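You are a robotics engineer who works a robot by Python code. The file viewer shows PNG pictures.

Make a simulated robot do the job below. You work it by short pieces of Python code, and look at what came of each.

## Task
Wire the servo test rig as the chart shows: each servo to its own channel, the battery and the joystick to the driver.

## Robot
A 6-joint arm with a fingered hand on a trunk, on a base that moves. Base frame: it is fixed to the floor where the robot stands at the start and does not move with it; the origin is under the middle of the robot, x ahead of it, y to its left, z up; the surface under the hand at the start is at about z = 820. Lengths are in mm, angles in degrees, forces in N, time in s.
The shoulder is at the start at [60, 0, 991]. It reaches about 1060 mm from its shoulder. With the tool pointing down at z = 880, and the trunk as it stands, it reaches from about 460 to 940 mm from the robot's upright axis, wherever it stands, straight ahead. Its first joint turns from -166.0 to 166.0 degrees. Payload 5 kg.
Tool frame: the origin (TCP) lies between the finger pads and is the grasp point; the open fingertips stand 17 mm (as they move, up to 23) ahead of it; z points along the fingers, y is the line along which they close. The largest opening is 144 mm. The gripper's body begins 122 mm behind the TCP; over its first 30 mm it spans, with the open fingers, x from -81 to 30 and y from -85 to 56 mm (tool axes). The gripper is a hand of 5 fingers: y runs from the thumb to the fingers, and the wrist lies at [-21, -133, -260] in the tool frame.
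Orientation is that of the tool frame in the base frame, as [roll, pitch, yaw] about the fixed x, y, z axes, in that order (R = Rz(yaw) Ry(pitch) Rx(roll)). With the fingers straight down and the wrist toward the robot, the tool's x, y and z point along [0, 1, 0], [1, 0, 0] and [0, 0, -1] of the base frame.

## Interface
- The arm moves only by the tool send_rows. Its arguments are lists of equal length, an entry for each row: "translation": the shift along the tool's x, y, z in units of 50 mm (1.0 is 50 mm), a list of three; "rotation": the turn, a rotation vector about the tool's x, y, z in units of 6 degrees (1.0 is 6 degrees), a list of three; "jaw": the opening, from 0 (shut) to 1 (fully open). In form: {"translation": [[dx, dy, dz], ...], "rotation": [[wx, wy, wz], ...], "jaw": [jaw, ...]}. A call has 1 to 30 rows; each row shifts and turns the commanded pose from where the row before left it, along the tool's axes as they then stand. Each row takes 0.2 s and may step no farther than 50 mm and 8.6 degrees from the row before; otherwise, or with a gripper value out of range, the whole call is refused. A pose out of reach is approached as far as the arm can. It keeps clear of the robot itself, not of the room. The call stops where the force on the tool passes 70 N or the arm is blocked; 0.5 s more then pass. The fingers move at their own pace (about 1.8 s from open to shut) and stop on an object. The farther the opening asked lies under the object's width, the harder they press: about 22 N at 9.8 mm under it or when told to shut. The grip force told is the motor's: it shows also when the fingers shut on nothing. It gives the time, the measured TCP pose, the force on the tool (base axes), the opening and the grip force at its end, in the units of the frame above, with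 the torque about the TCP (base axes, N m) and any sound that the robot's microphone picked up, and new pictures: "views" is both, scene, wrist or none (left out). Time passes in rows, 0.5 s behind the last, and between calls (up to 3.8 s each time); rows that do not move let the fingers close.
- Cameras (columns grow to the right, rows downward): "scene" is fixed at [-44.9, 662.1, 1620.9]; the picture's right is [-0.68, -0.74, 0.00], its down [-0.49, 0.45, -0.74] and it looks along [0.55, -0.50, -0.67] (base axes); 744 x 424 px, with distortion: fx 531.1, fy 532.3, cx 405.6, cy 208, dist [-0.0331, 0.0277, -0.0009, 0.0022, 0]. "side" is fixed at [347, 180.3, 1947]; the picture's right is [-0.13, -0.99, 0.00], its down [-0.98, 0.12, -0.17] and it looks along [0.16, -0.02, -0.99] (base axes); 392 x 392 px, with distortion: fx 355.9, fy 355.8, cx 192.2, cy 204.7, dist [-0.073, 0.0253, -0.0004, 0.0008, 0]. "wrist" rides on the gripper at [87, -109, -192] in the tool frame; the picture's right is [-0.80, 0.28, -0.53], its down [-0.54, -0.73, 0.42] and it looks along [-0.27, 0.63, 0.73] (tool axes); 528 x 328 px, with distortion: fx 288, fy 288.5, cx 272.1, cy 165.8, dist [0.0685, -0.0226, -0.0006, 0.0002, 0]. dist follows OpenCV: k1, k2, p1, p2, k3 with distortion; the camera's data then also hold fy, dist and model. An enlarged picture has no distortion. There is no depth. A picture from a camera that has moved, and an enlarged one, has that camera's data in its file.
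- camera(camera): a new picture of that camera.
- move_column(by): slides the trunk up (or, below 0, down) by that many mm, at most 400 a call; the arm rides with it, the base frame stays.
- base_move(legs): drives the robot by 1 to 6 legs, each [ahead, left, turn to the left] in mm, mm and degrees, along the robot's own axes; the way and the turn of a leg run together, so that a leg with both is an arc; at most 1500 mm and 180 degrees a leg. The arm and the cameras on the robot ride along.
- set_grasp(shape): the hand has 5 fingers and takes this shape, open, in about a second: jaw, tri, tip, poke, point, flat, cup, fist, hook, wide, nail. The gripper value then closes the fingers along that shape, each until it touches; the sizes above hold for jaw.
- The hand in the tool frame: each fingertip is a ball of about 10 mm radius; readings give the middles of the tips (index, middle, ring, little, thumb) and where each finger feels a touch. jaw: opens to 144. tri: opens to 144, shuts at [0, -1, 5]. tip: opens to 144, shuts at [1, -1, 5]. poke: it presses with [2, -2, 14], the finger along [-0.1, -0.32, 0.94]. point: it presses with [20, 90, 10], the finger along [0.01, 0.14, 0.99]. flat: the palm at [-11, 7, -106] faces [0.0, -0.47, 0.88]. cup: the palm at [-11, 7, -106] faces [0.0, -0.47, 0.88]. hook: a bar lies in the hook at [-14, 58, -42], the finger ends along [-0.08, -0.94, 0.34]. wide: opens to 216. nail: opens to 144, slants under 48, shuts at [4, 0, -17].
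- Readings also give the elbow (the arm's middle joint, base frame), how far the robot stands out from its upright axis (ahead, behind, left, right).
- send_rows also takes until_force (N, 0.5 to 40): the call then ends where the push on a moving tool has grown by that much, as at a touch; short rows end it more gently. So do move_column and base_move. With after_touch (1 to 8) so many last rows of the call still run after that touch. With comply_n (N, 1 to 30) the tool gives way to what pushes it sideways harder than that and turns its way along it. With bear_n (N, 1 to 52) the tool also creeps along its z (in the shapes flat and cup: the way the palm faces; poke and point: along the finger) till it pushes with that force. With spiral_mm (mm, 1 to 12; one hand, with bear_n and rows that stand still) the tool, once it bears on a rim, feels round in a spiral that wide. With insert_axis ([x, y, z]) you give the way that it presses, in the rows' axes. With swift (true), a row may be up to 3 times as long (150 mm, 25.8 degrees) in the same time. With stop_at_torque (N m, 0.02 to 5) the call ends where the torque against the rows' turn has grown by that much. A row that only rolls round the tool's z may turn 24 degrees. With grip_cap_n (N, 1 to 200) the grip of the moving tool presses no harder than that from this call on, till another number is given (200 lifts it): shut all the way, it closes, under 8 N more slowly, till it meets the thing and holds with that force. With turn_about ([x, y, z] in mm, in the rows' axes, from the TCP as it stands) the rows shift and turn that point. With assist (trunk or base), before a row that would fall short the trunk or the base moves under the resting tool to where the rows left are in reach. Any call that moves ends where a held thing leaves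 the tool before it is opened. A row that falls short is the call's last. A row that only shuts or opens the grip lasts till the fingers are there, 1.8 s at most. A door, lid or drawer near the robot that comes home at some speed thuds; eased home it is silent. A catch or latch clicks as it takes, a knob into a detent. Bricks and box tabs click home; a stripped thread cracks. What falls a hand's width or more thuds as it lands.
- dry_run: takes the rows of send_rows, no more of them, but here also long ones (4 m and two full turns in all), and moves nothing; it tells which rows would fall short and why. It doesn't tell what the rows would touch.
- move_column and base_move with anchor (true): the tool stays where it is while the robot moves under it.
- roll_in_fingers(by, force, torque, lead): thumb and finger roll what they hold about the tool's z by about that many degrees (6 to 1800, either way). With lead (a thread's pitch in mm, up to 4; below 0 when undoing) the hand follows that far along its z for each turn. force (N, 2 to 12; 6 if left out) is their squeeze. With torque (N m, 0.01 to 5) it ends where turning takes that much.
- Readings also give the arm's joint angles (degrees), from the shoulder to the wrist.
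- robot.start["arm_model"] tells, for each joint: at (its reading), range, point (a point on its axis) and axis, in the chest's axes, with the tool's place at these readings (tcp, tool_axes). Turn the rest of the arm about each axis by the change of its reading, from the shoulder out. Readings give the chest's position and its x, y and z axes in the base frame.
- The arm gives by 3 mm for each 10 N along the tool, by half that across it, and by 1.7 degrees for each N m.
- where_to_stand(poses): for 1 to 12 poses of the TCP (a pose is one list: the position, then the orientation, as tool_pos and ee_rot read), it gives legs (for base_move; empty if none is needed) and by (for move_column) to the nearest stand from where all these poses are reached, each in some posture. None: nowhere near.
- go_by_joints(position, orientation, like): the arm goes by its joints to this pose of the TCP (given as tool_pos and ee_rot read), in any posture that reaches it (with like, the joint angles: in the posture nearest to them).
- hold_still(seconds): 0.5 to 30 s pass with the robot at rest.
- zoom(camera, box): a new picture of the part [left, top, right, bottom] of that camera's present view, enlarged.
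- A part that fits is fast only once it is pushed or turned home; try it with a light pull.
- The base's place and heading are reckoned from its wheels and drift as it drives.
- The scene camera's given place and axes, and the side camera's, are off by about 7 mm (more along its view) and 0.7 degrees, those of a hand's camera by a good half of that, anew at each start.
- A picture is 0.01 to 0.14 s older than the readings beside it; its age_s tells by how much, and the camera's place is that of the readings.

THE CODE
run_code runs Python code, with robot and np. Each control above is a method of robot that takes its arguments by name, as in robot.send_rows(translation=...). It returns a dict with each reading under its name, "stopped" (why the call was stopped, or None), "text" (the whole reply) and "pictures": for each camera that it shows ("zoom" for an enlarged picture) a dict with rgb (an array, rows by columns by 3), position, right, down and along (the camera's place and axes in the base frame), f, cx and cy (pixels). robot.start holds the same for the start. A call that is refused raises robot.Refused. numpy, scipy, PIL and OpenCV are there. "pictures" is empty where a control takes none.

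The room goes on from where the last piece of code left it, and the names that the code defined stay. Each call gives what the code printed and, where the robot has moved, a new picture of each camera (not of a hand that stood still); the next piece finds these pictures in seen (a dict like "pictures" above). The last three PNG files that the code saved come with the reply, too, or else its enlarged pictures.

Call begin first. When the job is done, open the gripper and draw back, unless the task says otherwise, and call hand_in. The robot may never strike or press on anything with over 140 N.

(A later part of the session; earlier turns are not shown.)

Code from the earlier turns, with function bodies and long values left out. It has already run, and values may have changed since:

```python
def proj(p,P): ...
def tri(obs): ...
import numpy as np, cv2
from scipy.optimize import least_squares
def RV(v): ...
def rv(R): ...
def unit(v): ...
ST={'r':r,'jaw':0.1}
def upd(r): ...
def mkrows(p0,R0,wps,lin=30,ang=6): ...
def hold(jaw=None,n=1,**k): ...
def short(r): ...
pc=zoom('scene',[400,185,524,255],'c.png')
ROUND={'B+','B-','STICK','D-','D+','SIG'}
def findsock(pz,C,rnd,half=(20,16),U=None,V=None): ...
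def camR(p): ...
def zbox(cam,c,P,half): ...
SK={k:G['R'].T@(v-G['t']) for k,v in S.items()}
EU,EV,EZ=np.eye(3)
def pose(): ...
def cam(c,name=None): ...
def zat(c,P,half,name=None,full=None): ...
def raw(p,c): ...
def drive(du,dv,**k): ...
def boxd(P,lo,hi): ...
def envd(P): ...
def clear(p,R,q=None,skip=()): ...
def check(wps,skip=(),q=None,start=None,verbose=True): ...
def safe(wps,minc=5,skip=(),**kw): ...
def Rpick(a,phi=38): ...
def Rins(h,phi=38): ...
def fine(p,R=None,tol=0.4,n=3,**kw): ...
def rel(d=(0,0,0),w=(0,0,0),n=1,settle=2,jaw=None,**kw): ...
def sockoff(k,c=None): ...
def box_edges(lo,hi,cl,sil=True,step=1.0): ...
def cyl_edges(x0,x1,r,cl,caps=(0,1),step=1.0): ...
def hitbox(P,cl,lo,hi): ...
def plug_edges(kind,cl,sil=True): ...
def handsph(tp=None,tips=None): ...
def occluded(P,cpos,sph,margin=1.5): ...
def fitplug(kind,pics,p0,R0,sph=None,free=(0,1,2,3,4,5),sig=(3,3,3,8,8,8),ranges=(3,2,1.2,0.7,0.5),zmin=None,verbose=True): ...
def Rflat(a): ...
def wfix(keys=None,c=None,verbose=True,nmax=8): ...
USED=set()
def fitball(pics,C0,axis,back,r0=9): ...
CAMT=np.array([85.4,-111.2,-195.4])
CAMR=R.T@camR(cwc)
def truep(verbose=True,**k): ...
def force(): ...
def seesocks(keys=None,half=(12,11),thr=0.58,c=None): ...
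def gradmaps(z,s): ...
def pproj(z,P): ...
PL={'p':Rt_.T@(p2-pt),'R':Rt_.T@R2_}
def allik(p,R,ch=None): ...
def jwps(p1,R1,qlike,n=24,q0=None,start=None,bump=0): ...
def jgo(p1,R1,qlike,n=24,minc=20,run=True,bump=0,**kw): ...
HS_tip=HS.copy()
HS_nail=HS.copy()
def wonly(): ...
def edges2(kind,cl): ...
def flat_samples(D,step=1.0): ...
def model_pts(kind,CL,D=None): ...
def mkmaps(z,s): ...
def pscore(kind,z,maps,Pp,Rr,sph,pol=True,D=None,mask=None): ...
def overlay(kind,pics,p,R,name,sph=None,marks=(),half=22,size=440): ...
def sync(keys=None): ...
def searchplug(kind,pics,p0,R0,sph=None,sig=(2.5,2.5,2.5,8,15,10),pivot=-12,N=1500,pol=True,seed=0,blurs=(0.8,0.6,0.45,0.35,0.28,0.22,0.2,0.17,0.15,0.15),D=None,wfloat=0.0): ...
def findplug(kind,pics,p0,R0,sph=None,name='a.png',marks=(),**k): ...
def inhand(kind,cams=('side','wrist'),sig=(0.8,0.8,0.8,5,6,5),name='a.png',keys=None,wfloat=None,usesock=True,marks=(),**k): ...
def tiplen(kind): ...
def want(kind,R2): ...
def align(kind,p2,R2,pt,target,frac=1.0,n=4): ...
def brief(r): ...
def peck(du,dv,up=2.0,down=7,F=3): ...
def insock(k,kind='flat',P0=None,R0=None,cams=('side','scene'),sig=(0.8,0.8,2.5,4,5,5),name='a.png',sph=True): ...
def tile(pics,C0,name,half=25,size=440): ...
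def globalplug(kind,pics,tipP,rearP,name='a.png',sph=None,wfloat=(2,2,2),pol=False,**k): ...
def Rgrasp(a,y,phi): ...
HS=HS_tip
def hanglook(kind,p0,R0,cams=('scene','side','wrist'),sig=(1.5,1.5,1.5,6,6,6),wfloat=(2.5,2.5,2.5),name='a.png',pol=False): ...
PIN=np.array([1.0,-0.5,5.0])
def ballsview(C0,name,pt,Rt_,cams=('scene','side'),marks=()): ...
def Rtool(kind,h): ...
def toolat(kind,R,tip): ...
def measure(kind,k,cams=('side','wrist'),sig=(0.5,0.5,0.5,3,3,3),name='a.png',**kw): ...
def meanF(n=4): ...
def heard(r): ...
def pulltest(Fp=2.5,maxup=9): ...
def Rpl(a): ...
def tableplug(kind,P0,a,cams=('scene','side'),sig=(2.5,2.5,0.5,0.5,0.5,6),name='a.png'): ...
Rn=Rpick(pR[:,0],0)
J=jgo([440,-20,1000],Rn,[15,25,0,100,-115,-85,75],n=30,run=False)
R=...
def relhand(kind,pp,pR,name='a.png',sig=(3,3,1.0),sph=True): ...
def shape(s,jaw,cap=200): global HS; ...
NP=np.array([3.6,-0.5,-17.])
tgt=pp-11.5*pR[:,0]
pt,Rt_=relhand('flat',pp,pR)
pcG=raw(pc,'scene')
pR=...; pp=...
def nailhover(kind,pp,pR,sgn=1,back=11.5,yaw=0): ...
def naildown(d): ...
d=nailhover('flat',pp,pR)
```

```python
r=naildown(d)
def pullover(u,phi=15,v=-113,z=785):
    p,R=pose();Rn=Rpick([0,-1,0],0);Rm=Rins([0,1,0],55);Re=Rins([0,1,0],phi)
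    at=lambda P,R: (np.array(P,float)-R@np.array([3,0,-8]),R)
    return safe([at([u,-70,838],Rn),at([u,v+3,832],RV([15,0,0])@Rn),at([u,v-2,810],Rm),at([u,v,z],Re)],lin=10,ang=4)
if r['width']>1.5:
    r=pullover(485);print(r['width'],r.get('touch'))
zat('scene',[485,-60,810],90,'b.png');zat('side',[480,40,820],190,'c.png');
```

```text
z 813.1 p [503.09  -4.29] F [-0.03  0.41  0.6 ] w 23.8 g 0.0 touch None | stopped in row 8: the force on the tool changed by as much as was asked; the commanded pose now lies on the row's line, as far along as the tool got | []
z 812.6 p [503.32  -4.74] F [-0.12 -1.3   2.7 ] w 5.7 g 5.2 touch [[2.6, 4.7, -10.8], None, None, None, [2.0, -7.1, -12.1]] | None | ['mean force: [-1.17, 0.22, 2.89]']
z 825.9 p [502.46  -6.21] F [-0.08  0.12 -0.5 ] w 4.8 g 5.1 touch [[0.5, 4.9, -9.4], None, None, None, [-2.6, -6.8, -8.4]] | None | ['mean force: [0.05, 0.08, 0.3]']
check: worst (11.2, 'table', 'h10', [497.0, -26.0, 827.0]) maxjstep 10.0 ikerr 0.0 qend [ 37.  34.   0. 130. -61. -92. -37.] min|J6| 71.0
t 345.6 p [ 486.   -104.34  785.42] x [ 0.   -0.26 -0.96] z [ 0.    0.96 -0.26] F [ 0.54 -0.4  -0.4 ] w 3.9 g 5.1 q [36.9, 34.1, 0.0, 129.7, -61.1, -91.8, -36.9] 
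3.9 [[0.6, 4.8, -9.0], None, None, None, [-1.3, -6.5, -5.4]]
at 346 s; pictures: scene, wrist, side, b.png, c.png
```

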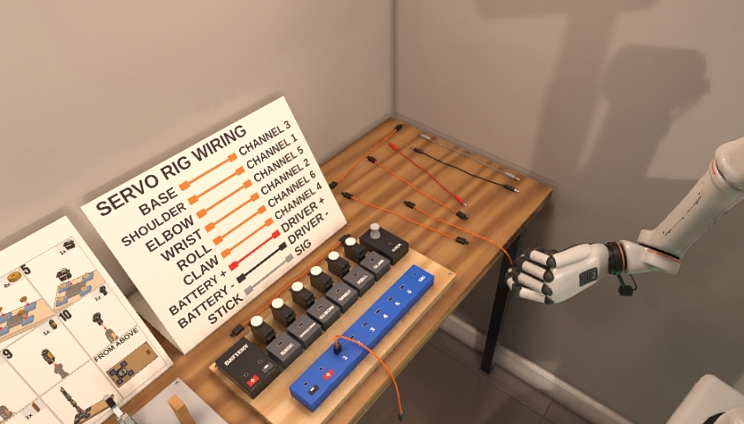

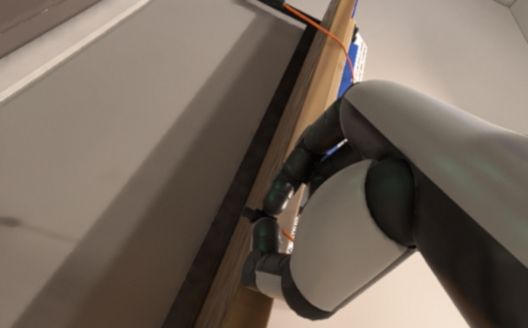

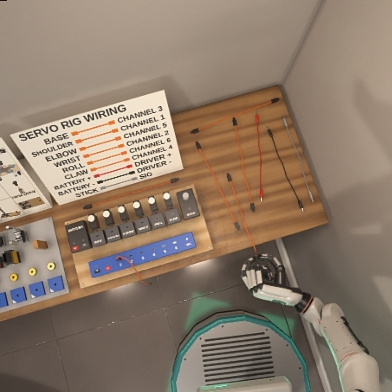

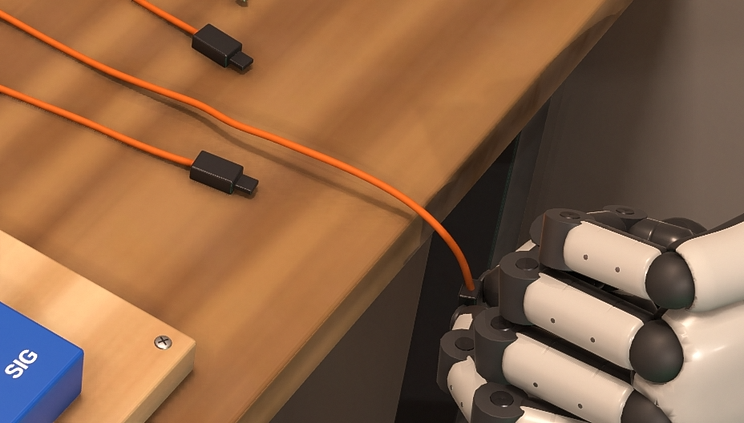

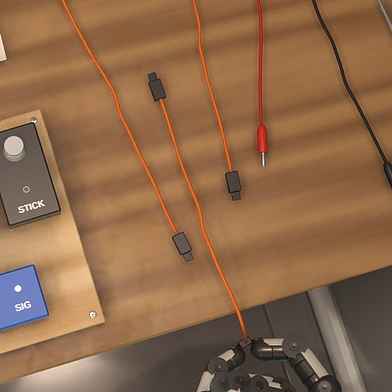

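```python
def letgo():
    hold(0.2,n=2);rel([0,-70,0],n=7);shape('tip',0.17);hold(n=3)
letgo()
C0=np.array([486,-115,778.]);pics=[zat(c,C0,30) for c in('scene','side','wrist')];px=tile(pics,C0,'a.png',half=35)
```

```text
at 355 s; pictures: scene, wrist, side, a.png
```

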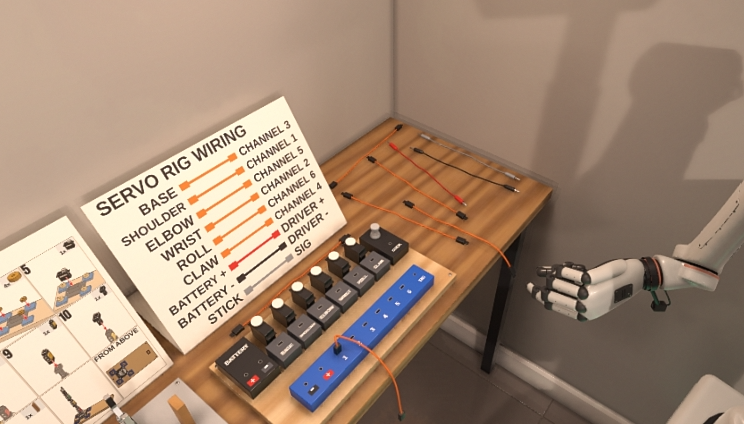

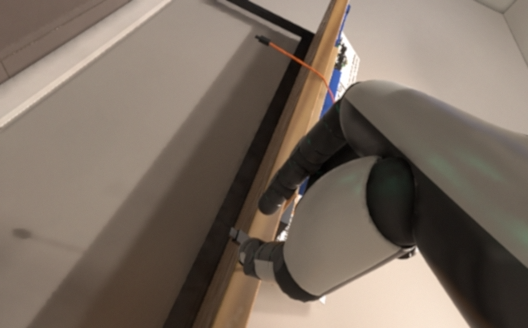

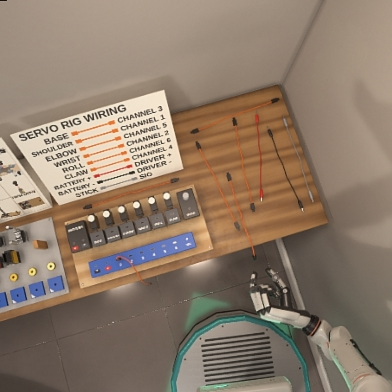

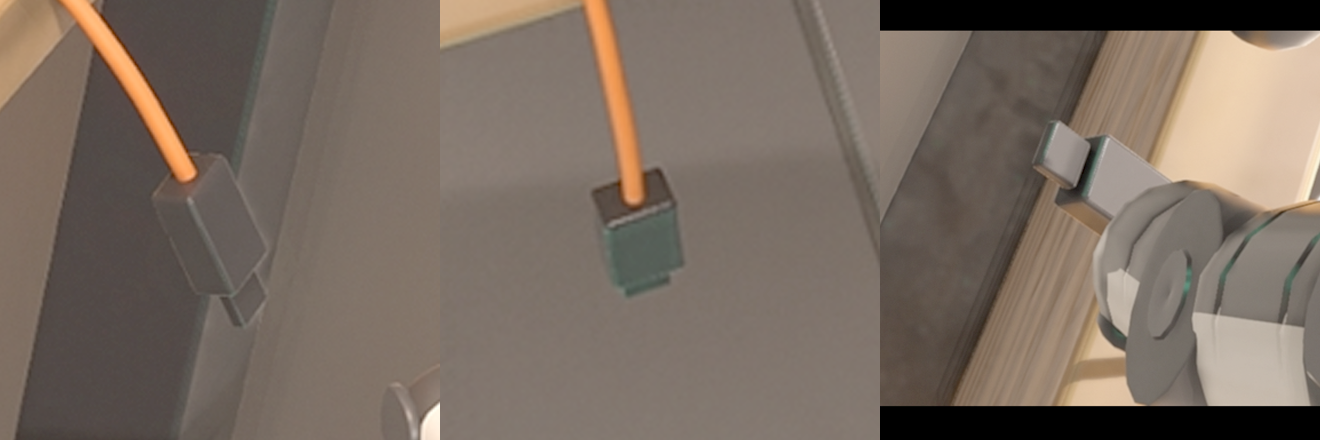

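```python
tipP,e1=tri([px(254,318),px(647,292)]);rearP,e2=tri([px(187,179),px(633,200)]);print(tipP,e1,rearP,e2,np.linalg.norm(tipP-rearP))
def frompts(kind,tipP,rearP,ywide):
    a=unit(tipP-rearP);y=unit(np.array(ywide,float)-a*(a@ywide));return tipP-tiplen(kind)*a,np.stack([a,y,np.cross(a,y)],1)
hp,hR=findplug('flat',pics[:2],*frompts('flat',tipP,rearP,EU),None,sig=(1,1,1,10,4,4),pol=False,name='b.png')
def grasppose(kind,hp,hR,phi,mode='width',back=14.5,yref=(-1,0,0)):
    y=hR[:,1] if mode=='width' else hR[:,2]
    if kind=='round': y=np.array(yref,float)
    y=y*np.sign(y@np.array(yref,float));Rg_=Rgrasp(hR[:,0],y,phi);return hp-back*hR[:,0]-Rg_@PIN,Rg_
def pregrasp(kind,hp,hR,phi,stand=28,via=(),**k):
    pg,Rg_=grasppose(kind,hp,hR,phi,**k);print('grasp clearance',clear(pg,Rg_)[:2])
    r=safe(list(via)+[(pg-(stand+25)*Rg_[:,2],Rg_),(pg-stand*Rg_[:,2],Rg_)],lin=15)
    return pg,Rg_
pg,Rg_=pregrasp('flat',hp,hR,32)
hp2,hR2,pt,Rt_=hanglook('flat',hp,hR,sig=(1,1,1,3,3,3))
print(Rt_.T@(hp2-14.5*hR2[:,0]-pt)-PIN)
```

```text
[ 482.47 -125.51  764.98] [0.2, 0.2] [ 481.   -110.28  788.95] [0.21, 0.21] 28.43061780465452
plug [ 482.21 -120.17  772.15] d [0.14 1.16 0.6 ] hand off [0. 0. 0.] score 0.28 axis [ 0.04 -0.54 -0.84] wide [1.   0.02 0.03]
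grasp clearance [(20.6, 'table', 'h8'), (65.7, 'wallR', 'h37')]
check: worst (31.3, 'table', 'h8', [480.0, -125.0, 815.0]) maxjstep 10.2 ikerr 0.0 qend [  24.   18.    0.  114. -111.  -74.   38.] min|J6| 73.0
t 357.8 p [ 479.42 -125.64  811.82] x [ 0.03 -0.9  -0.43] z [ 0.02  0.43 -0.9 ] F [ 0.    0.61 -1.1 ] w 25.6 g 0.2 q [24.0, 18.2, 0.0, 114.6, -110.4, -73.2, 36.7] 
plug [ 484.15 -122.15  767.55] d [ 1.94 -1.98 -4.6 ] hand off [ 2.37 -1.41 -2.28] score 0.53 axis [ 0.06 -0.57 -0.82] wide [ 0.99 -0.08  0.13]
true tool [ 480.61 -126.25  808.02] minus reading [ 1.2  -0.61 -3.8 ]
[ 0.05 -1.29 26.14]
at 358 s; pictures: scene, wrist, side, b.png, a.png
```

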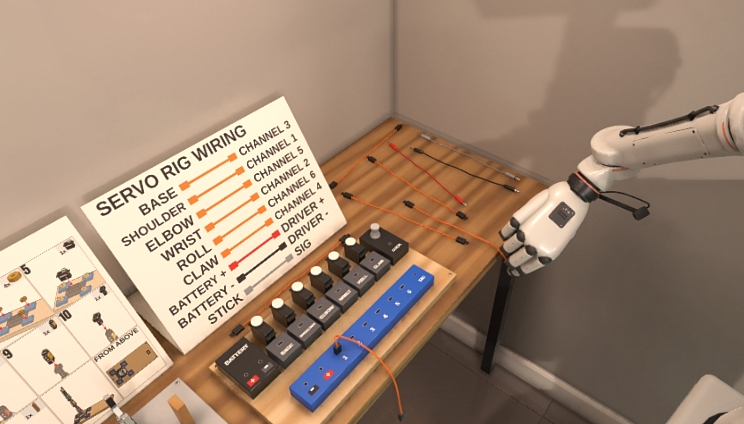

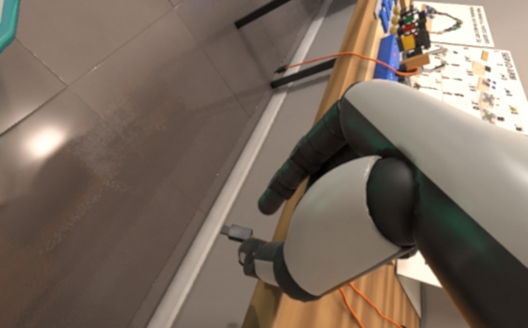

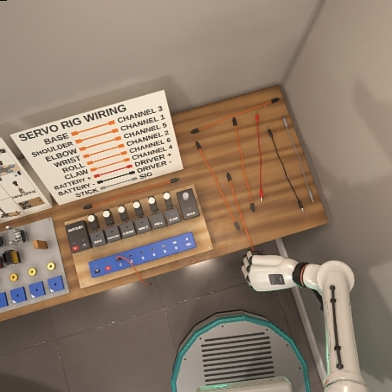

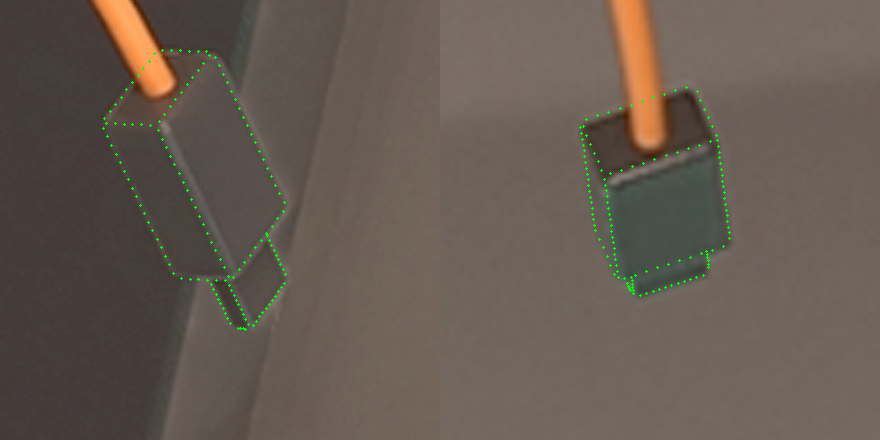

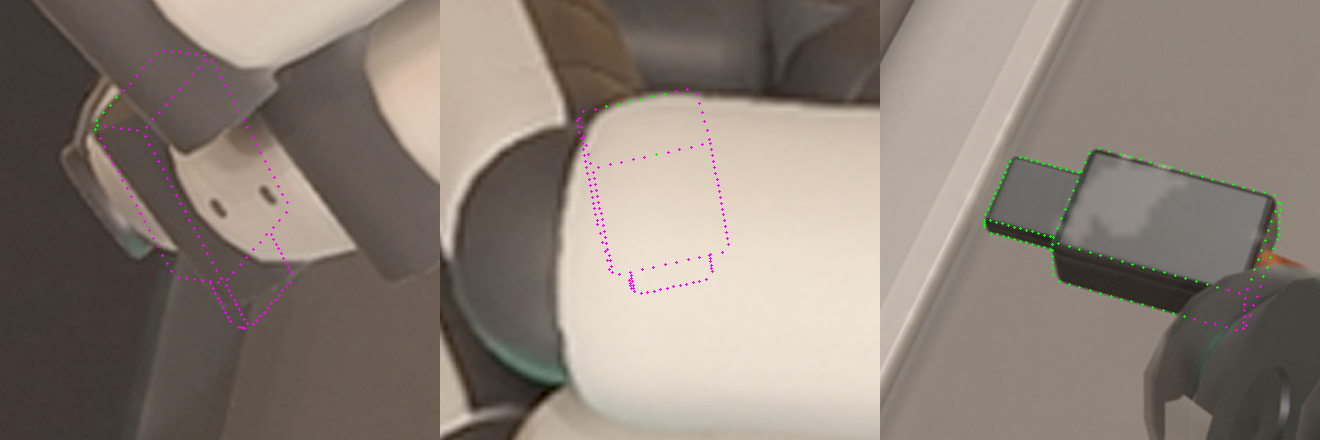

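```python
def wristlook(kind,p0,R0,sig=(2,2,2,6,5,5),name='a.png',seed=0):
    c=cam('wrist');Rt_=camR(c)@CAMR.T;pt=c['position']-Rt_@CAMT
    z=zat('wrist',p0,20,full=c)
    p,R=findplug(kind,[z],p0,R0,handsph((pt,Rt_)),sig=sig,pol=False,name=name,seed=seed,pivot=-8)
    return p,R,pt,Rt_
def moverel(pt,Rt_,p1,R1,lin=6,ang=3,settle=2,**kw):
    T,Ro,_=mkrows(pt,Rt_,[(p1,R1)],lin,ang);T+=[[0,0,0]]*settle;Ro+=[[0,0,0]]*settle
    r=upd(robot.send_rows(translation=T,rotation=Ro,jaw=[ST['jaw']]*len(T),**kw))
    if r['stopped'] or short(r): print('STOP',r['stopped'],short(r))
    return r
def servo(kind,p,R,pt,Rt_,phi,stand=0,sig=(1.5,1.5,1.5,4,4,4),name='a.png',**k):
    pg,Rg_=grasppose(kind,p,R,phi,**k);pg=pg-stand*Rg_[:,2];moverel(pt,Rt_,pg,Rg_)
    loc=Rg_.T@(p-pg);c=cam('wrist');Rt2=camR(c)@CAMR.T;pt2=c['position']-Rt2@CAMT
    p,R,pt,Rt_=wristlook(kind,pt2+Rt2@loc,Rt2@Rg_.T@R,sig=sig,name=name)
    pg,Rg_=grasppose(kind,p,R,phi,**k);print('== residual',Rt_.T@(pg-pt),rv(Rt_.T@Rg_));return p,R,pt,Rt_
p,R,pt,Rt_=wristlook('flat',hp2-searchplug.off,hR2,name='b.png');print(Rt_.T@(p-14.5*R[:,0]-pt)-PIN)
p,R,pt,Rt_=servo('flat',p,R,pt,Rt_,32,stand=12,name='c.png')
p,R,pt,Rt_=servo('flat',p,R,pt,Rt_,32)
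```

```text
plug [ 480.98 -119.51  768.45] d [-0.8   1.23 -1.39] hand off [0. 0. 0.] score 0.57 axis [ 0.06 -0.57 -0.82] wide [ 0.99 -0.08  0.13]
[-0.53 -0.44 27.95]
plug [ 480.64 -118.25  770.08] d [-1.09  0.45 -0.07] hand off [0. 0. 0.] score 0.56 axis [ 0.06 -0.57 -0.82] wide [ 0.99 -0.08  0.13]
== residual [-0.47  1.11 12.19] [-0.12  0.48 -0.05]
plug [ 481.58 -118.28  769.34] d [ 2.12  0.04 -0.28] hand off [0. 0. 0.] score 0.6 axis [ 0.06 -0.58 -0.81] wide [ 0.99 -0.08  0.12]
== residual [ 0.04 -2.12  0.56] [-0.42 -0.09 -0.14]
at 360 s; pictures: scene, wrist, side, b.png, c.png, a.png
```

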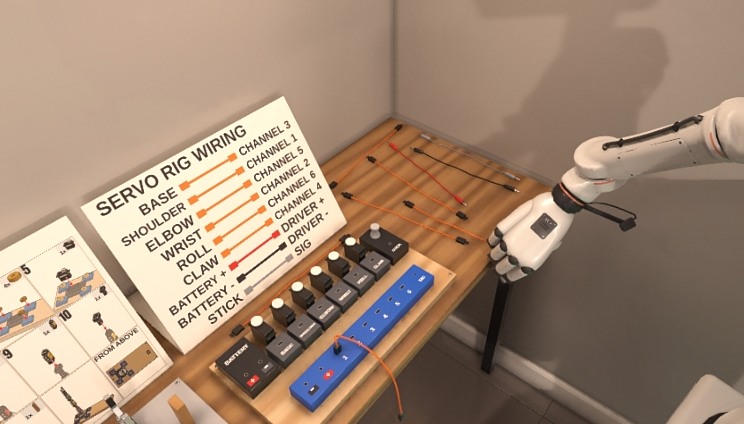

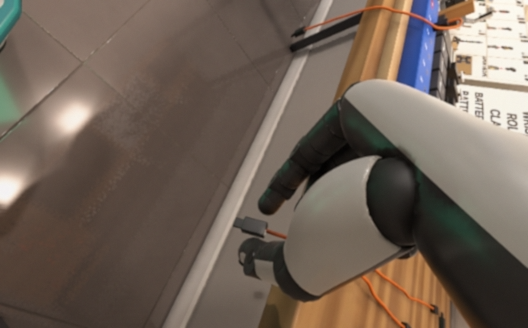

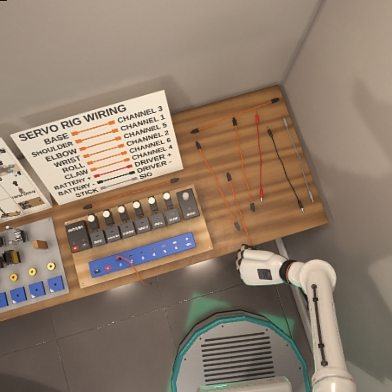

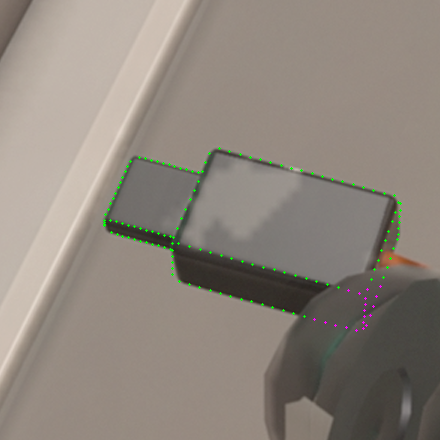

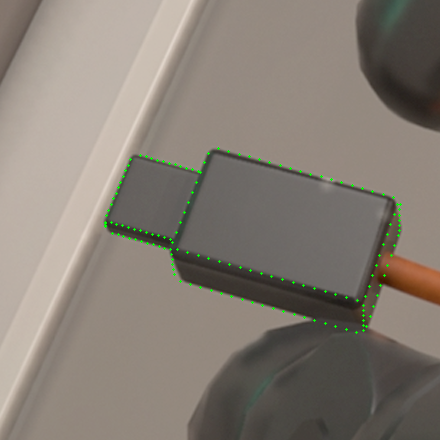

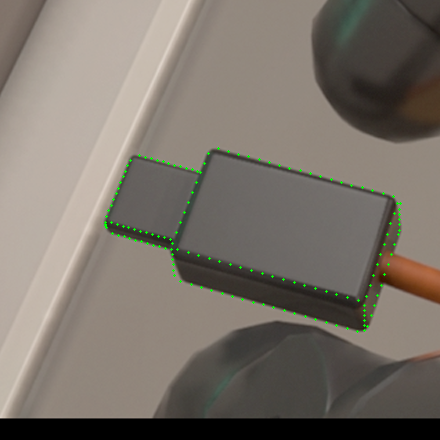

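```python
def grab(kind,p,R,pt,Rt_,F=16,name='a.png'):
    r=hold(0.0,n=4,grip_cap_n=5);brief(r);print(r['fingertips'][0],r['fingertips'][4])
    r=hold(0.0,n=4,grip_cap_n=F);brief(r);print(r['fingertips'][0],r['fingertips'][4])
    p,R,pt,Rt_=wristlook(kind,p,R,sig=(1.5,1.5,1.5,10,8,8),name=name);PL.update(p=Rt_.T@(p-pt),R=Rt_.T@R);plinfo()
def plinfo():
    a=PL['R'][:,0];print('in tool',PL['p'],'axis',a,'phi',round(np.degrees(np.arctan2(a[2],a[0])),1),'wide',PL['R'][:,1],'pinch in plug',PL['R'].T@(PIN-PL['p']))
rel(Rt_@np.array([0,-1.3,0.4]))
grab('flat',p,R,pt,Rt_)
```

```text
z 788.6 p [ 479.45 -112.97] F [0.22 0.67 0.  ] w 5.8 g 5.1 touch [[1.3, 4.3, 5.6], None, None, None, [1.2, -8.7, 3.5]] | None | ['mean force: [-0.08, -0.02, 0.03]']
[1.6, 10.1, 4.4] [-0.2, -17.2, 4.2]
z 788.6 p [ 479.45 -112.97] F [-0.08 -0.49 -0.6 ] w 5.5 g 16.1 touch [[0.5, 4.3, 4.1], None, None, None, [0.8, -7.9, 3.6]] | None | ['mean force: [-0.1, -0.02, 0.18]']
[1.1, 9.9, 6.2] [0.3, -14.3, 2.6]
plug [ 484.5  -119.01  770.02] d [ 2.92 -0.73  0.67] hand off [0. 0. 0.] score 0.48 axis [ 0.25 -0.75 -0.61] wide [ 0.92 -0.01  0.39]
in tool [14.09 -2.83 12.17] axis [ 0.93 -0.23  0.3 ] phi 18.1 wide [-0.16 -0.96 -0.22] pinch in plug [-14.81   1.51   2.53]
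at 364 s; pictures: scene, wrist, side, a.png
```

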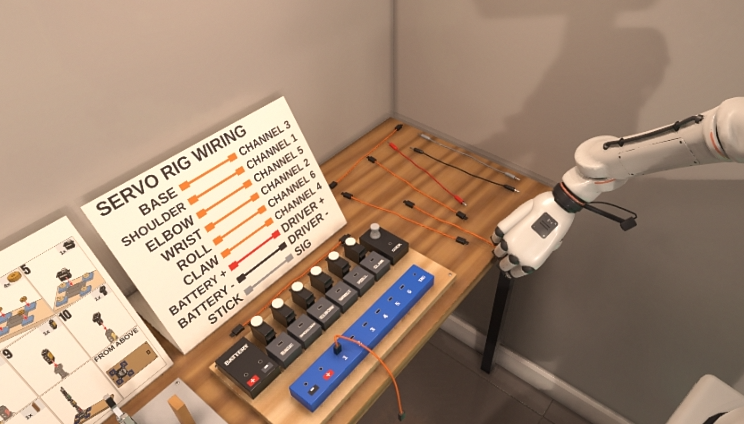

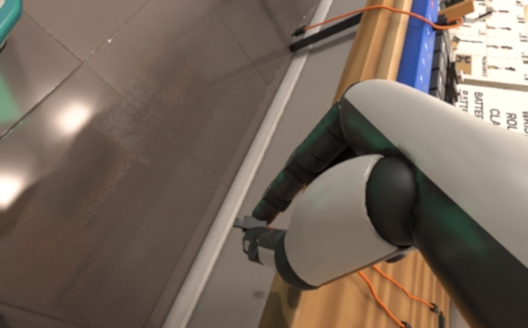

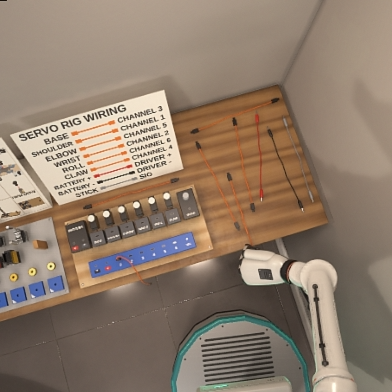

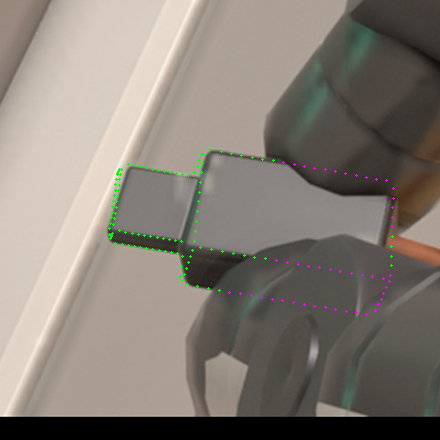

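```python
p,R=pose();Ri=Rins([0,1,0],20)
r=safe([(p+[-10,-10,70],R),([455,-105,900],Ri)],lin=10,ang=4)
p2,R2_,pt,Rt_=inhand('flat',cams=('side','wrist','scene'),sig=(1.2,1.2,1.2,8,8,8),usesock=False);plinfo();print(ST['r']['fingertips'],ST['r'].get('touch'))
```

```text
check: worst (24.0, 'table', 'h0', [476.0, -116.0, 812.0]) maxjstep 9.5 ikerr 0.0 qend [ 33.  11.   0. 135. -67. -86. -17.] min|J6| 63.0
t 368.2 p [ 455.81 -104.06  898.12] x [ 0.   -0.34 -0.94] z [ 0.    0.94 -0.34] F [0.1  0.59 0.1 ] w 5.4 g 16.6 q [32.7, 11.0, 0.0, 135.1, -67.2, -85.4, -17.5] 
plug [454.41 -95.84 880.78] d [-3.77  0.13 -0.41] hand off [-3.18 -0.62 -0.27] score 0.32 axis [ 0.22 -0.03 -0.98] wide [ 0.95 -0.2   0.22]
in tool [13.96 -2.24 12.92] axis [ 0.93 -0.22  0.31] phi 18.4 wide [-0.14 -0.95 -0.26] w 5.4 g 16.6
in tool [13.96 -2.24 12.92] axis [ 0.93 -0.22  0.31] phi 18.4 wide [-0.14 -0.95 -0.26] pinch in plug [-14.83   2.2    3.03]
[[1.1, 9.9, 6.2], [-12.1, -3.0, -82.7], [-35.8, -5.8, -92.8], [-53.5, -6.4, -100.4], [0.3, -15.2, 3.1]] [[2.1, 3.6, 4.9], None, None, None, [1.3, -7.1, 4.5]]
at 368 s; pictures: scene, wrist, side, a.png
```

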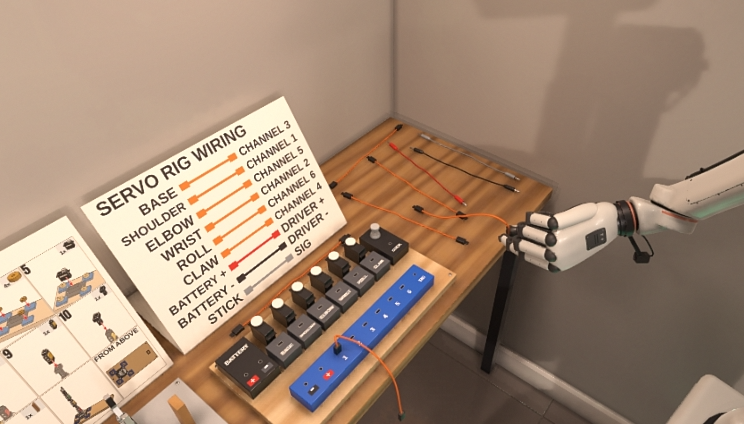

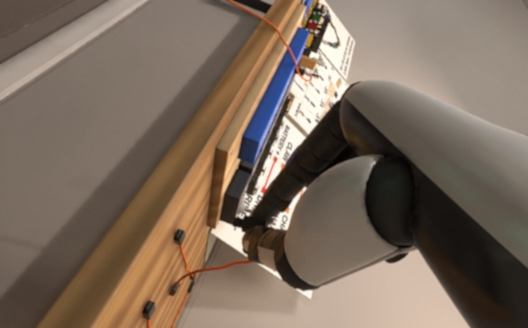

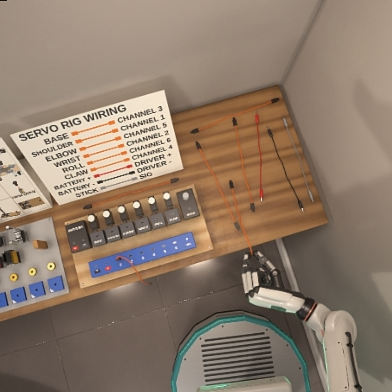

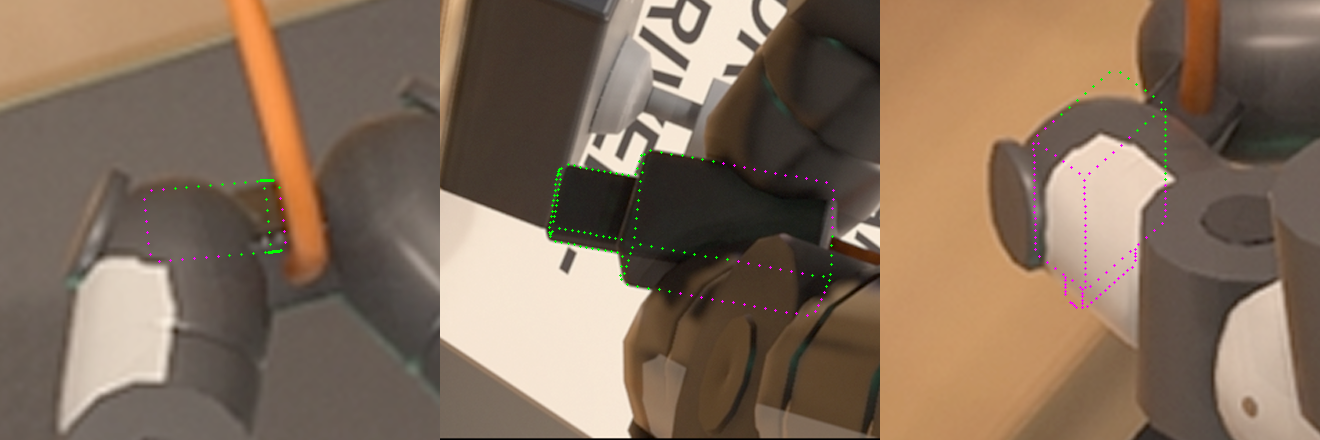

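```python
C0=pose()[0]+pose()[1]@PIN
pics=[zat(c,C0,20) for c in('side','wrist','scene')];px=tile(pics,C0,'b.png',half=28)
c=cam('wrist');Rt_=camR(c)@CAMR.T;pt=c['position']-Rt_@CAMT;print(pt,pose()[0])
ballsview(C0,'a.png',pt,Rt_)
```

```text
[ 454.81 -100.96  899.11] [ 455.81 -104.06  898.12]
at 368 s; pictures: b.png, a.png
```

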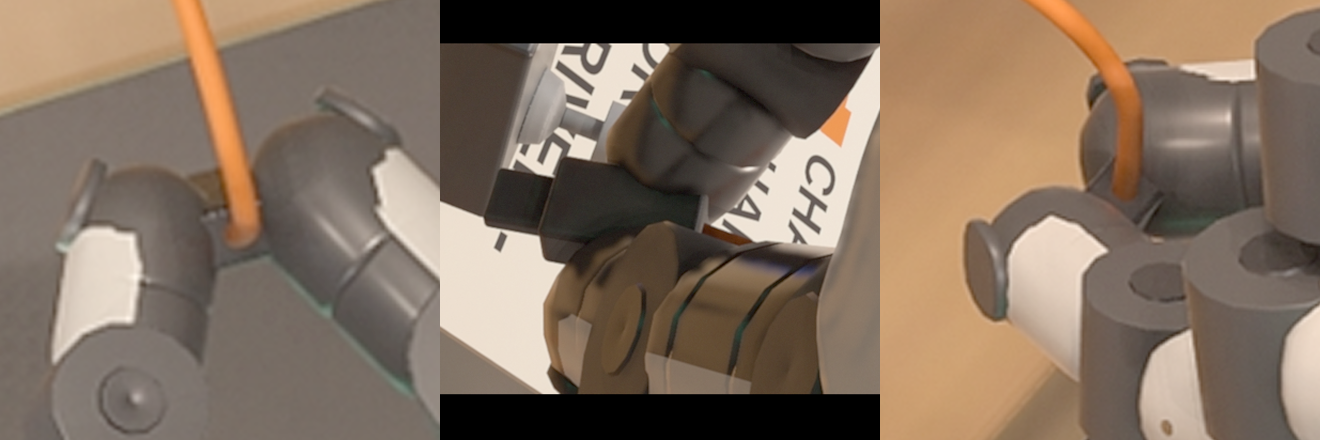

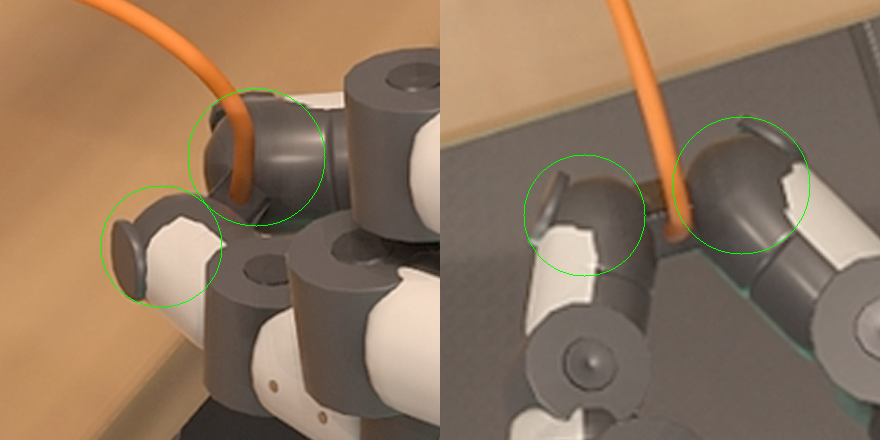

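```python
rearP,e=tri([px(237,241),px(1124,195)]);off=np.array([0.8,-3.2,-0.5]);pt2=pt+off;print(rearP,e,'in tool',Rt_.T@(rearP-pt2),'old fit rear',PL['p']-20*PL['R'][:,0])
picsw=[pics[0],dict(pics[1],position=pics[1]['position']+off),pics[2]]
R0=Rt_@Rgrasp([1,0,0],np.array([0,1.,0]),0).T@np.eye(3)
a0=unit([np.cos(np.radians(30)),-0.05,np.sin(np.radians(30))]);y0=unit(np.array([0,-1,-0.1])-a0*(a0@[0,-1,-0.1]));R0=Rt_@np.stack([a0,y0,np.cross(a0,y0)],1)
for sd_ in(0,1):
    p2,R2_=findplug('flat',picsw[1:2],rearP+20*R0[:,0],R0,handsph((pt2,Rt_)),sig=(0.7,0.7,0.7,10,10,10),pivot=-20,pol=False,seed=sd_,name=None)
    print(Rt_.T@(p2-pt2),Rt_.T@R2_[:,0],Rt_.T@R2_[:,1])
overlay('flat',picsw,p2,R2_,'a.png',handsph((pt2,Rt_)))
```

```text
[ 456.48 -102.43  901.51] [0.29, 0.29] in tool [-3.32 -0.88  0.62] old fit rear [-4.56  2.11  6.76]
plug [457.67 -96.38 881.16] d [ 0.16  2.67 -0.66] hand off [0. 0. 0.] score 0.49 axis [ 0.07  0.26 -0.96] wide [ 1.   -0.04  0.07]
[13.68 -2.03 13.35] [ 0.81 -0.07  0.58] [-0.05 -1.   -0.05]
plug [457.64 -96.32 881.17] d [ 0.13  2.73 -0.66] hand off [0. 0. 0.] score 0.49 axis [ 0.07  0.26 -0.96] wide [ 1.   -0.04  0.06]
[13.66 -1.99 13.4 ] [ 0.81 -0.07  0.58] [-0.04 -1.   -0.06]
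at 368 s; pictures: a.png
```

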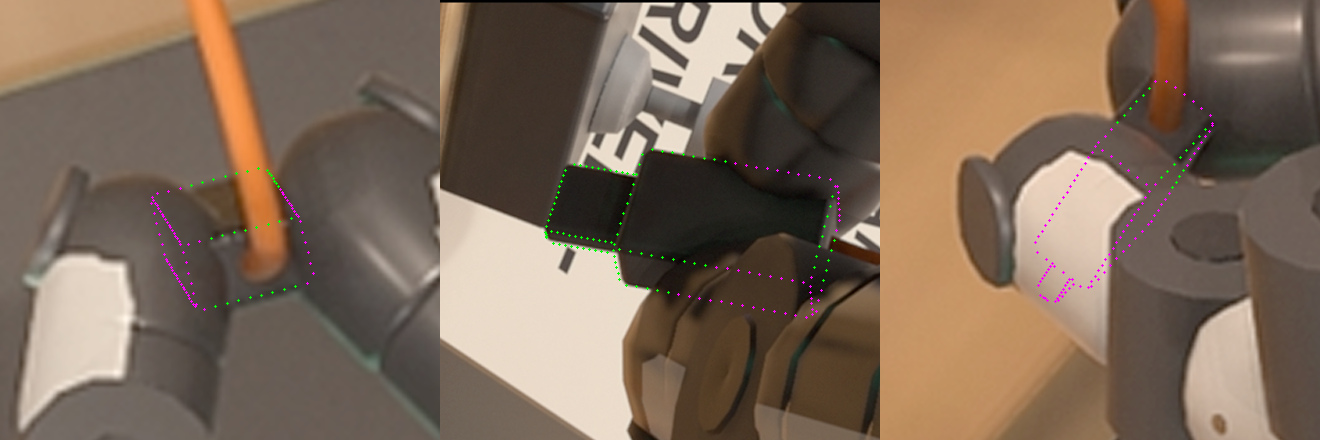

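```python
PL.update(p=Rt_.T@(p2-pt2),R=Rt_.T@R2_);plinfo()
def grab(kind,p,R,pt,Rt_,F=16,name='a.png'):
    r=hold(0.0,n=4,grip_cap_n=5);brief(r)
    r=hold(0.0,n=4,grip_cap_n=F);brief(r);print(r['fingertips'][0],r['fingertips'][4])
    c=cam('wrist');Rt2=camR(c)@CAMR.T;pt2=c['position']-Rt2@CAMT;R0=Rt2@Rt_.T@R
    p,R=findplug(kind,[zat('wrist',pt2+Rt2@PIN+8*R0[:,0],20,full=c)],pt2+Rt2@PIN+14.5*R0[:,0],R0,handsph((pt2,Rt2)),sig=(0.8,0.8,0.8,4,3,4),pivot=-14.5,pol=False,name=name)
    PL.update(p=Rt2.T@(p-pt2),R=Rt2.T@R);plinfo()
PIN=np.array([0.9,-1.2,4.5])
def wfix(keys=None,c=None,verbose=True,nmax=8):
    c=c or cam('wrist');sph=handsph();ks=[]
    for k in keys or SK:
        u,v=proj(c,SK[k])[0];d=SK[k]-c['position']
        if 12<u<516 and 12<v<316 and d@c['along']>50 and -d[2]/np.linalg.norm(d)>0.12 and not occluded(SK[k][None],c['position'],sph,4)[0] and k not in USED: ks.append(k)
    ks.sort(key=lambda k:np.linalg.norm(SK[k]-c['position']));ks=ks[:nmax+3]
    Z={k:zbox('wrist',c,SK[k],20) for k in ks};x=np.zeros(6);o=[]
    def shifted(z,x):
        q=dict(z);R=RV(x[3:]);q['position']=z['position']+x[:3]
        for a in('right','down','along'): q[a]=R@z[a]
        return q
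    for half,lim in(((22,20),14),((10,8),3)):
        o=[]
        for k in ks:
            z=shifted(Z[k],x);P,s=findsock(z,SK[k],k in ROUND,half,EU,EV)
            if s>0.55: o.append((k,Z[k]['position'],RV(x[3:]).T@unit(P-z['position'])))
        def f(x):
            R=RV(x[3:]);res=[]
            for k,cp,d in o:
                e=SK[k]-(cp+x[:3]);d=R@d;res+=list((e-d*(e@d))/0.06)
            return np.r_[res,x[:3]/2.5,x[3:]/0.25]
        s=least_squares(f,x,loss='soft_l1');s=least_squares(f,s.x,loss='cauchy',f_scale=2);x=s.x
    good=[a[0] for a,e in zip(o,np.linalg.norm(s.fun[:-6].reshape(-1,3),axis=1)) if e<3]
    if verbose: print('wfix',good,'of',len(ks),x)
    corr=lambda z:shifted(z,x);corr.n=len(good);corr.c=corr(c);return corr
def frontpath(kind,k,Ri,side=80,zhov=22):
    hov=toolat(kind,Ri,SK[k]+[0,0,zhov]);u=hov[0]
    return [([u+side,-130,1110],Ri),([u+side,-130,hov[2]+15],Ri),([u+side,-95,hov[2]+8],Ri),([u+side*0.6,-45,hov[2]+5],Ri)],hov
Ri=Rtool('flat',[0,1,0]);wps,hov=frontpath('flat','2',Ri)
r=safe([([450,-60,1000],Ri),([440,-40,1130],Ri),([400,-110,1130],Ri)],lin=14)
sync()
r=safe(wps,lin=14)
r=safe([(hov,Ri)],lin=8);hold(n=3)
p2,R2_,pt,e=measure('flat','2',sig=(0.8,0.8,0.8,4,4,4))
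zat('side',SK['2']+[10,-30,20],80,'b.png');
```

```text
in tool [13.66 -1.99 13.4 ] axis [ 0.81 -0.07  0.58] phi 35.7 wide [-0.04 -1.   -0.06] pinch in plug [-15.25  -0.41  -0.54]
check: worst (73.4, 'wallR', 'h37', [450.0, -60.0, 1000.0]) maxjstep 8.6 ikerr 0.0 qend [ 25. -13.   0. 115. -86. -90.  46.] min|J6| 83.0
t 373.8 p [ 400.11 -113.01 1131.72] x [-0.05 -0.58 -0.82] z [-0.07  0.82 -0.57] F [-0.35 -0.25 -0.7 ] w 5.4 g 15.5 q [25.1, -12.9, 0.0, 115.7, -85.3, -91.4, 45.5] 
wfix ['SIG', '6', '5', 'STICK', '4', 'CLAW', '3', 'ROLL', '2', 'WRIST', 'ELBOW'] of 11 [ 0.62 -2.19  2.65 -0.03 -0.2   0.08]
true [ 399.72 -113.37 1133.21] minus reading [-0.39 -0.37  1.49] [-0.22 -0.16  0.02]
check: worst (40.5, 'driver', 'h8', [157.0, -45.0, 916.0]) maxjstep 6.4 ikerr 0.0 qend [-15.   3.   0. 133. -60. -45.  -5.] min|J6| 45.0
t 386.5 p [156.63 -44.61 914.31] x [-0.04 -0.59 -0.81] z [-0.06  0.81 -0.59] F [ 0.08 -0.72  0.3 ] w 5.4 g 15.3 q [-15.0, 3.0, 0.0, 132.5, -60.6, -44.3, -4.0] 
check: worst (34.7, 'driver', 'h8', [109.0, -3.0, 911.0]) maxjstep 2.8 ikerr 0.0 qend [-21.  10.   0. 124. -56. -40.  -7.] min|J6| 40.0
t 388.6 p [108.96  -2.3  910.51] x [-0.05 -0.58 -0.81] z [-0.07  0.81 -0.58] F [ 0.43 -0.48  0.4 ] w 5.4 g 15.4 q [-20.8, 10.3, 0.0, 124.5, -55.7, -40.3, -7.4] 
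wfix ['4', '3', '2', 'D+', 'D-', 'ELBOW', 'BASE', 'B-', 'B+'] of 10 [ 0.37 -1.2   0.85  0.03 -0.11 -0.08]
true [108.59  -1.04 910.84] minus reading [-0.57  1.28  0.23] [-0.07 -0.16 -0.14]
plug [110.28   2.28 891.4 ] d [ 1.18  0.35 -0.44] hand off [-0.07 -0.04  0.  ] score 0.39 axis [ 0.1   0.04 -0.99] wide [0.99 0.12 0.1 ]
in tool [13.73 -3.28 13.9 ] axis [ 0.78 -0.17  0.6 ] phi 37.6 wide [-0.2  -0.98 -0.03] w 5.4 g 15.8
== tip [ 1.78  2.57 21.22] skew [-1.83  5.88 -6.77]
at 390 s; pictures: scene, wrist, side, a.png, b.png
```

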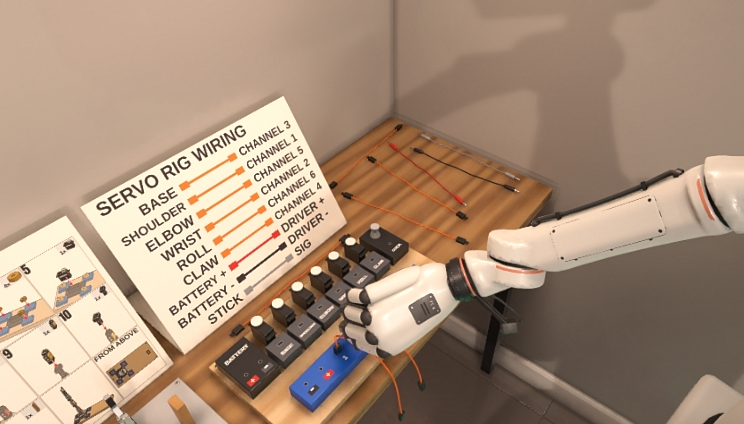

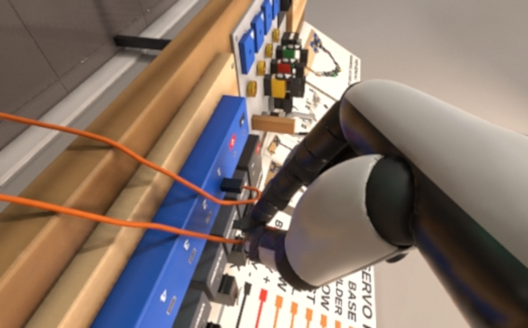

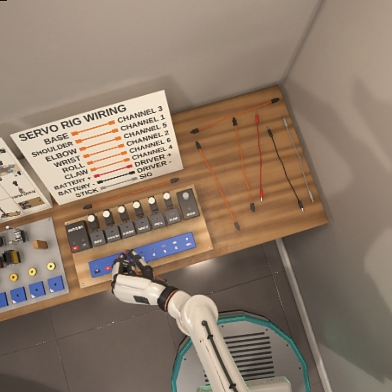

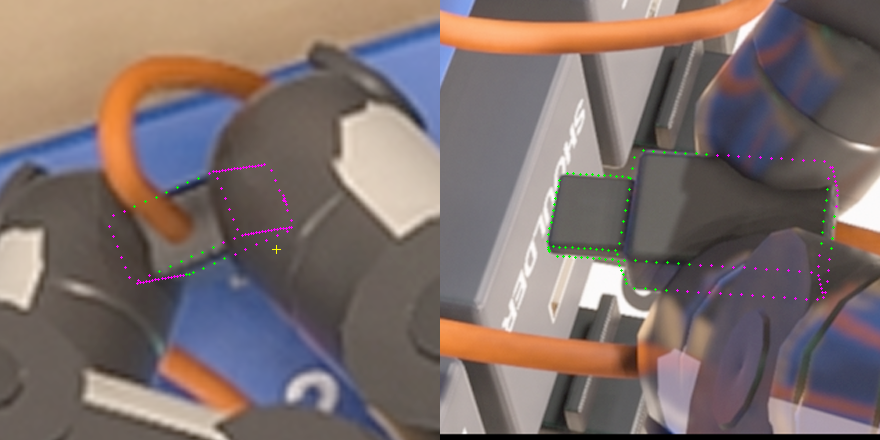

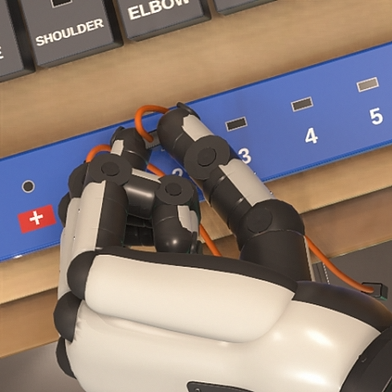

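```python
align('flat',p2,R2_,pt,SK['2']+[0,0,6],frac=0.8)
p2,R2_,pt,e=measure('flat','2',sig=(0.6,0.6,0.6,4,4,4))
zat('wrist',SK['2']+[0,0,10],35,'b.png');
```

```text
align d [  0.16  -1.72 -15.01] w [-1.46  4.71 -5.41]
wfix ['3', '2', 'D+', 'D-', 'ELBOW', 'B-', 'B+'] of 7 [-1.03 -0.84  0.86 -0.02 -0.01 -0.05]
true [109.18  -4.29 897.32] minus reading [0.13 0.45 0.71] [-0.09 -0.2  -0.07]
plug [110.11  -1.79 878.  ] d [ 0.35 -0.19  0.3 ] hand off [0.09 0.18 0.07] score 0.38 axis [ 0.08 -0.02 -1.  ] wide [ 0.99 -0.07  0.08]
in tool [13.73 -3.52 13.46] axis [ 0.78 -0.23  0.58] phi 36.3 wide [-0.19 -0.97 -0.13] w 5.4 g 16.2
== tip [ 1.46 -1.99  7.8 ] skew [1.23 4.69 3.99]
at 391 s; pictures: scene, wrist, side, a.png, b.png
```

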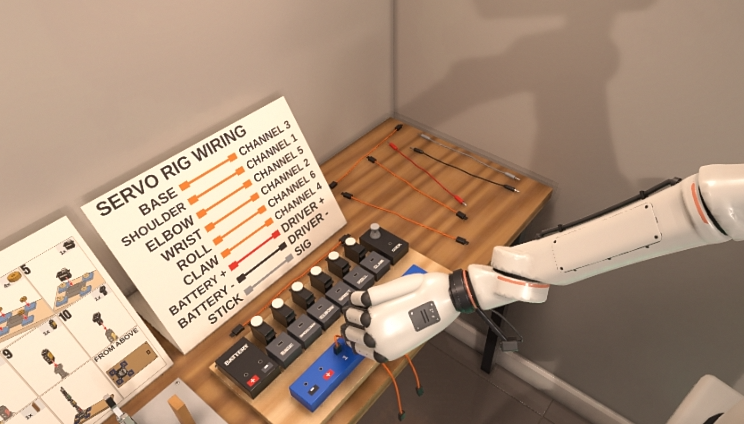

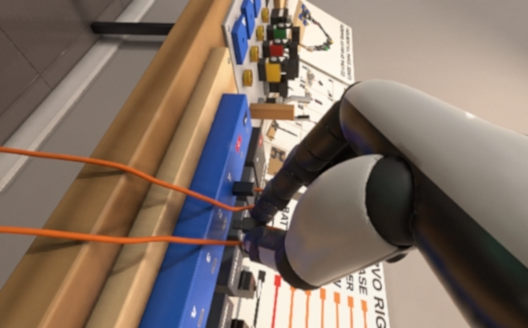

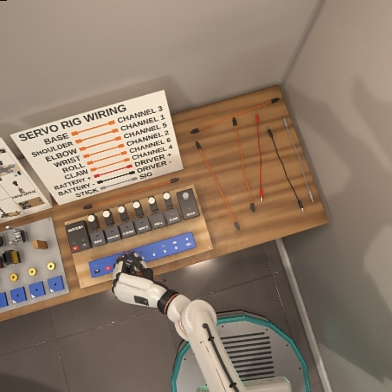

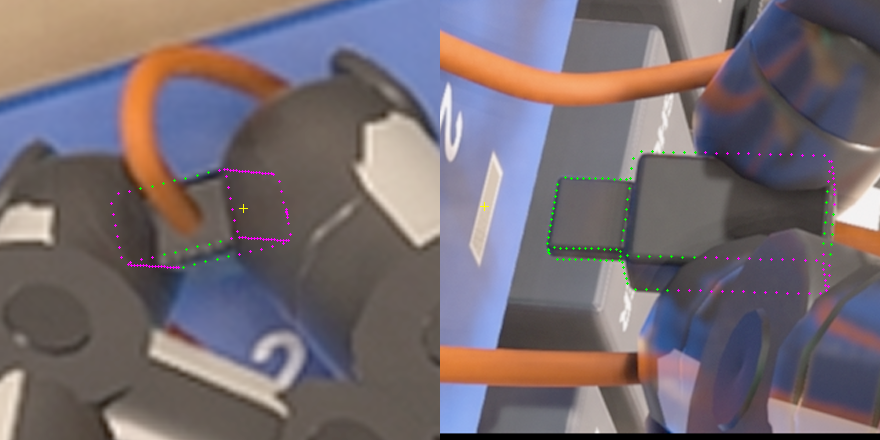

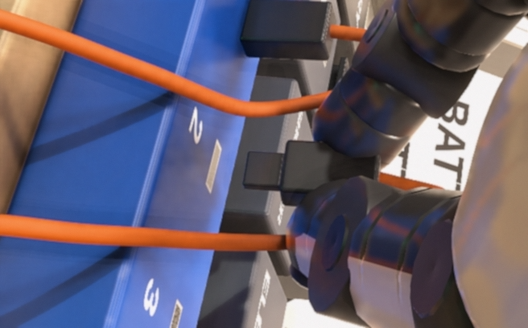

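```python
print(ST['r']['fingertips'],ST['r'].get('touch'))
align('flat',p2,R2_,pt,SK['2']+[0,0,2.5],frac=0.75)
p2,R2_,pt,e=measure('flat','2',sig=(0.6,0.6,0.6,3,3,3));print(ST['r']['fingertips'])
```

```text
[[4.4, 9.9, 5.6], [-12.1, -3.0, -82.7], [-35.8, -5.8, -92.8], [-53.5, -6.4, -100.4], [-0.1, -13.5, 3.2]] [[3.3, 4.3, 5.1], None, None, None, [1.1, -7.7, 4.2]]
align d [ 0.33  1.52 -5.31] w [0.92 3.52 2.99]
wfix ['3', '2', 'D+', 'D-', 'ELBOW', 'B-', 'B+'] of 7 [ 0.56 -1.83  1.19  0.03 -0.1  -0.01]
true [108.64  -1.38 891.11] minus reading [ 0.12  0.53 -0.5 ] [-0.15 -0.21 -0.04]
plug [108.15   1.31 871.95] d [ 0.07 -0.06  0.18] hand off [ 0.02 -0.03 -0.  ] score 0.45 axis [ 0.01 -0.03 -1.  ] wide [ 1.   -0.05  0.01]
in tool [13.59 -3.53 13.32] axis [ 0.8  -0.23  0.56] phi 34.8 wide [-0.17 -0.97 -0.16] w 5.4 g 16.0
== tip [-1.03  1.11  1.73] skew [1.42 0.81 3.  ]
[[4.4, 9.9, 5.6], [-12.1, -3.0, -82.7], [-35.8, -5.8, -92.8], [-53.5, -6.4, -100.4], [-0.1, -13.5, 3.2]]
at 393 s; pictures: scene, wrist, side, a.png
```

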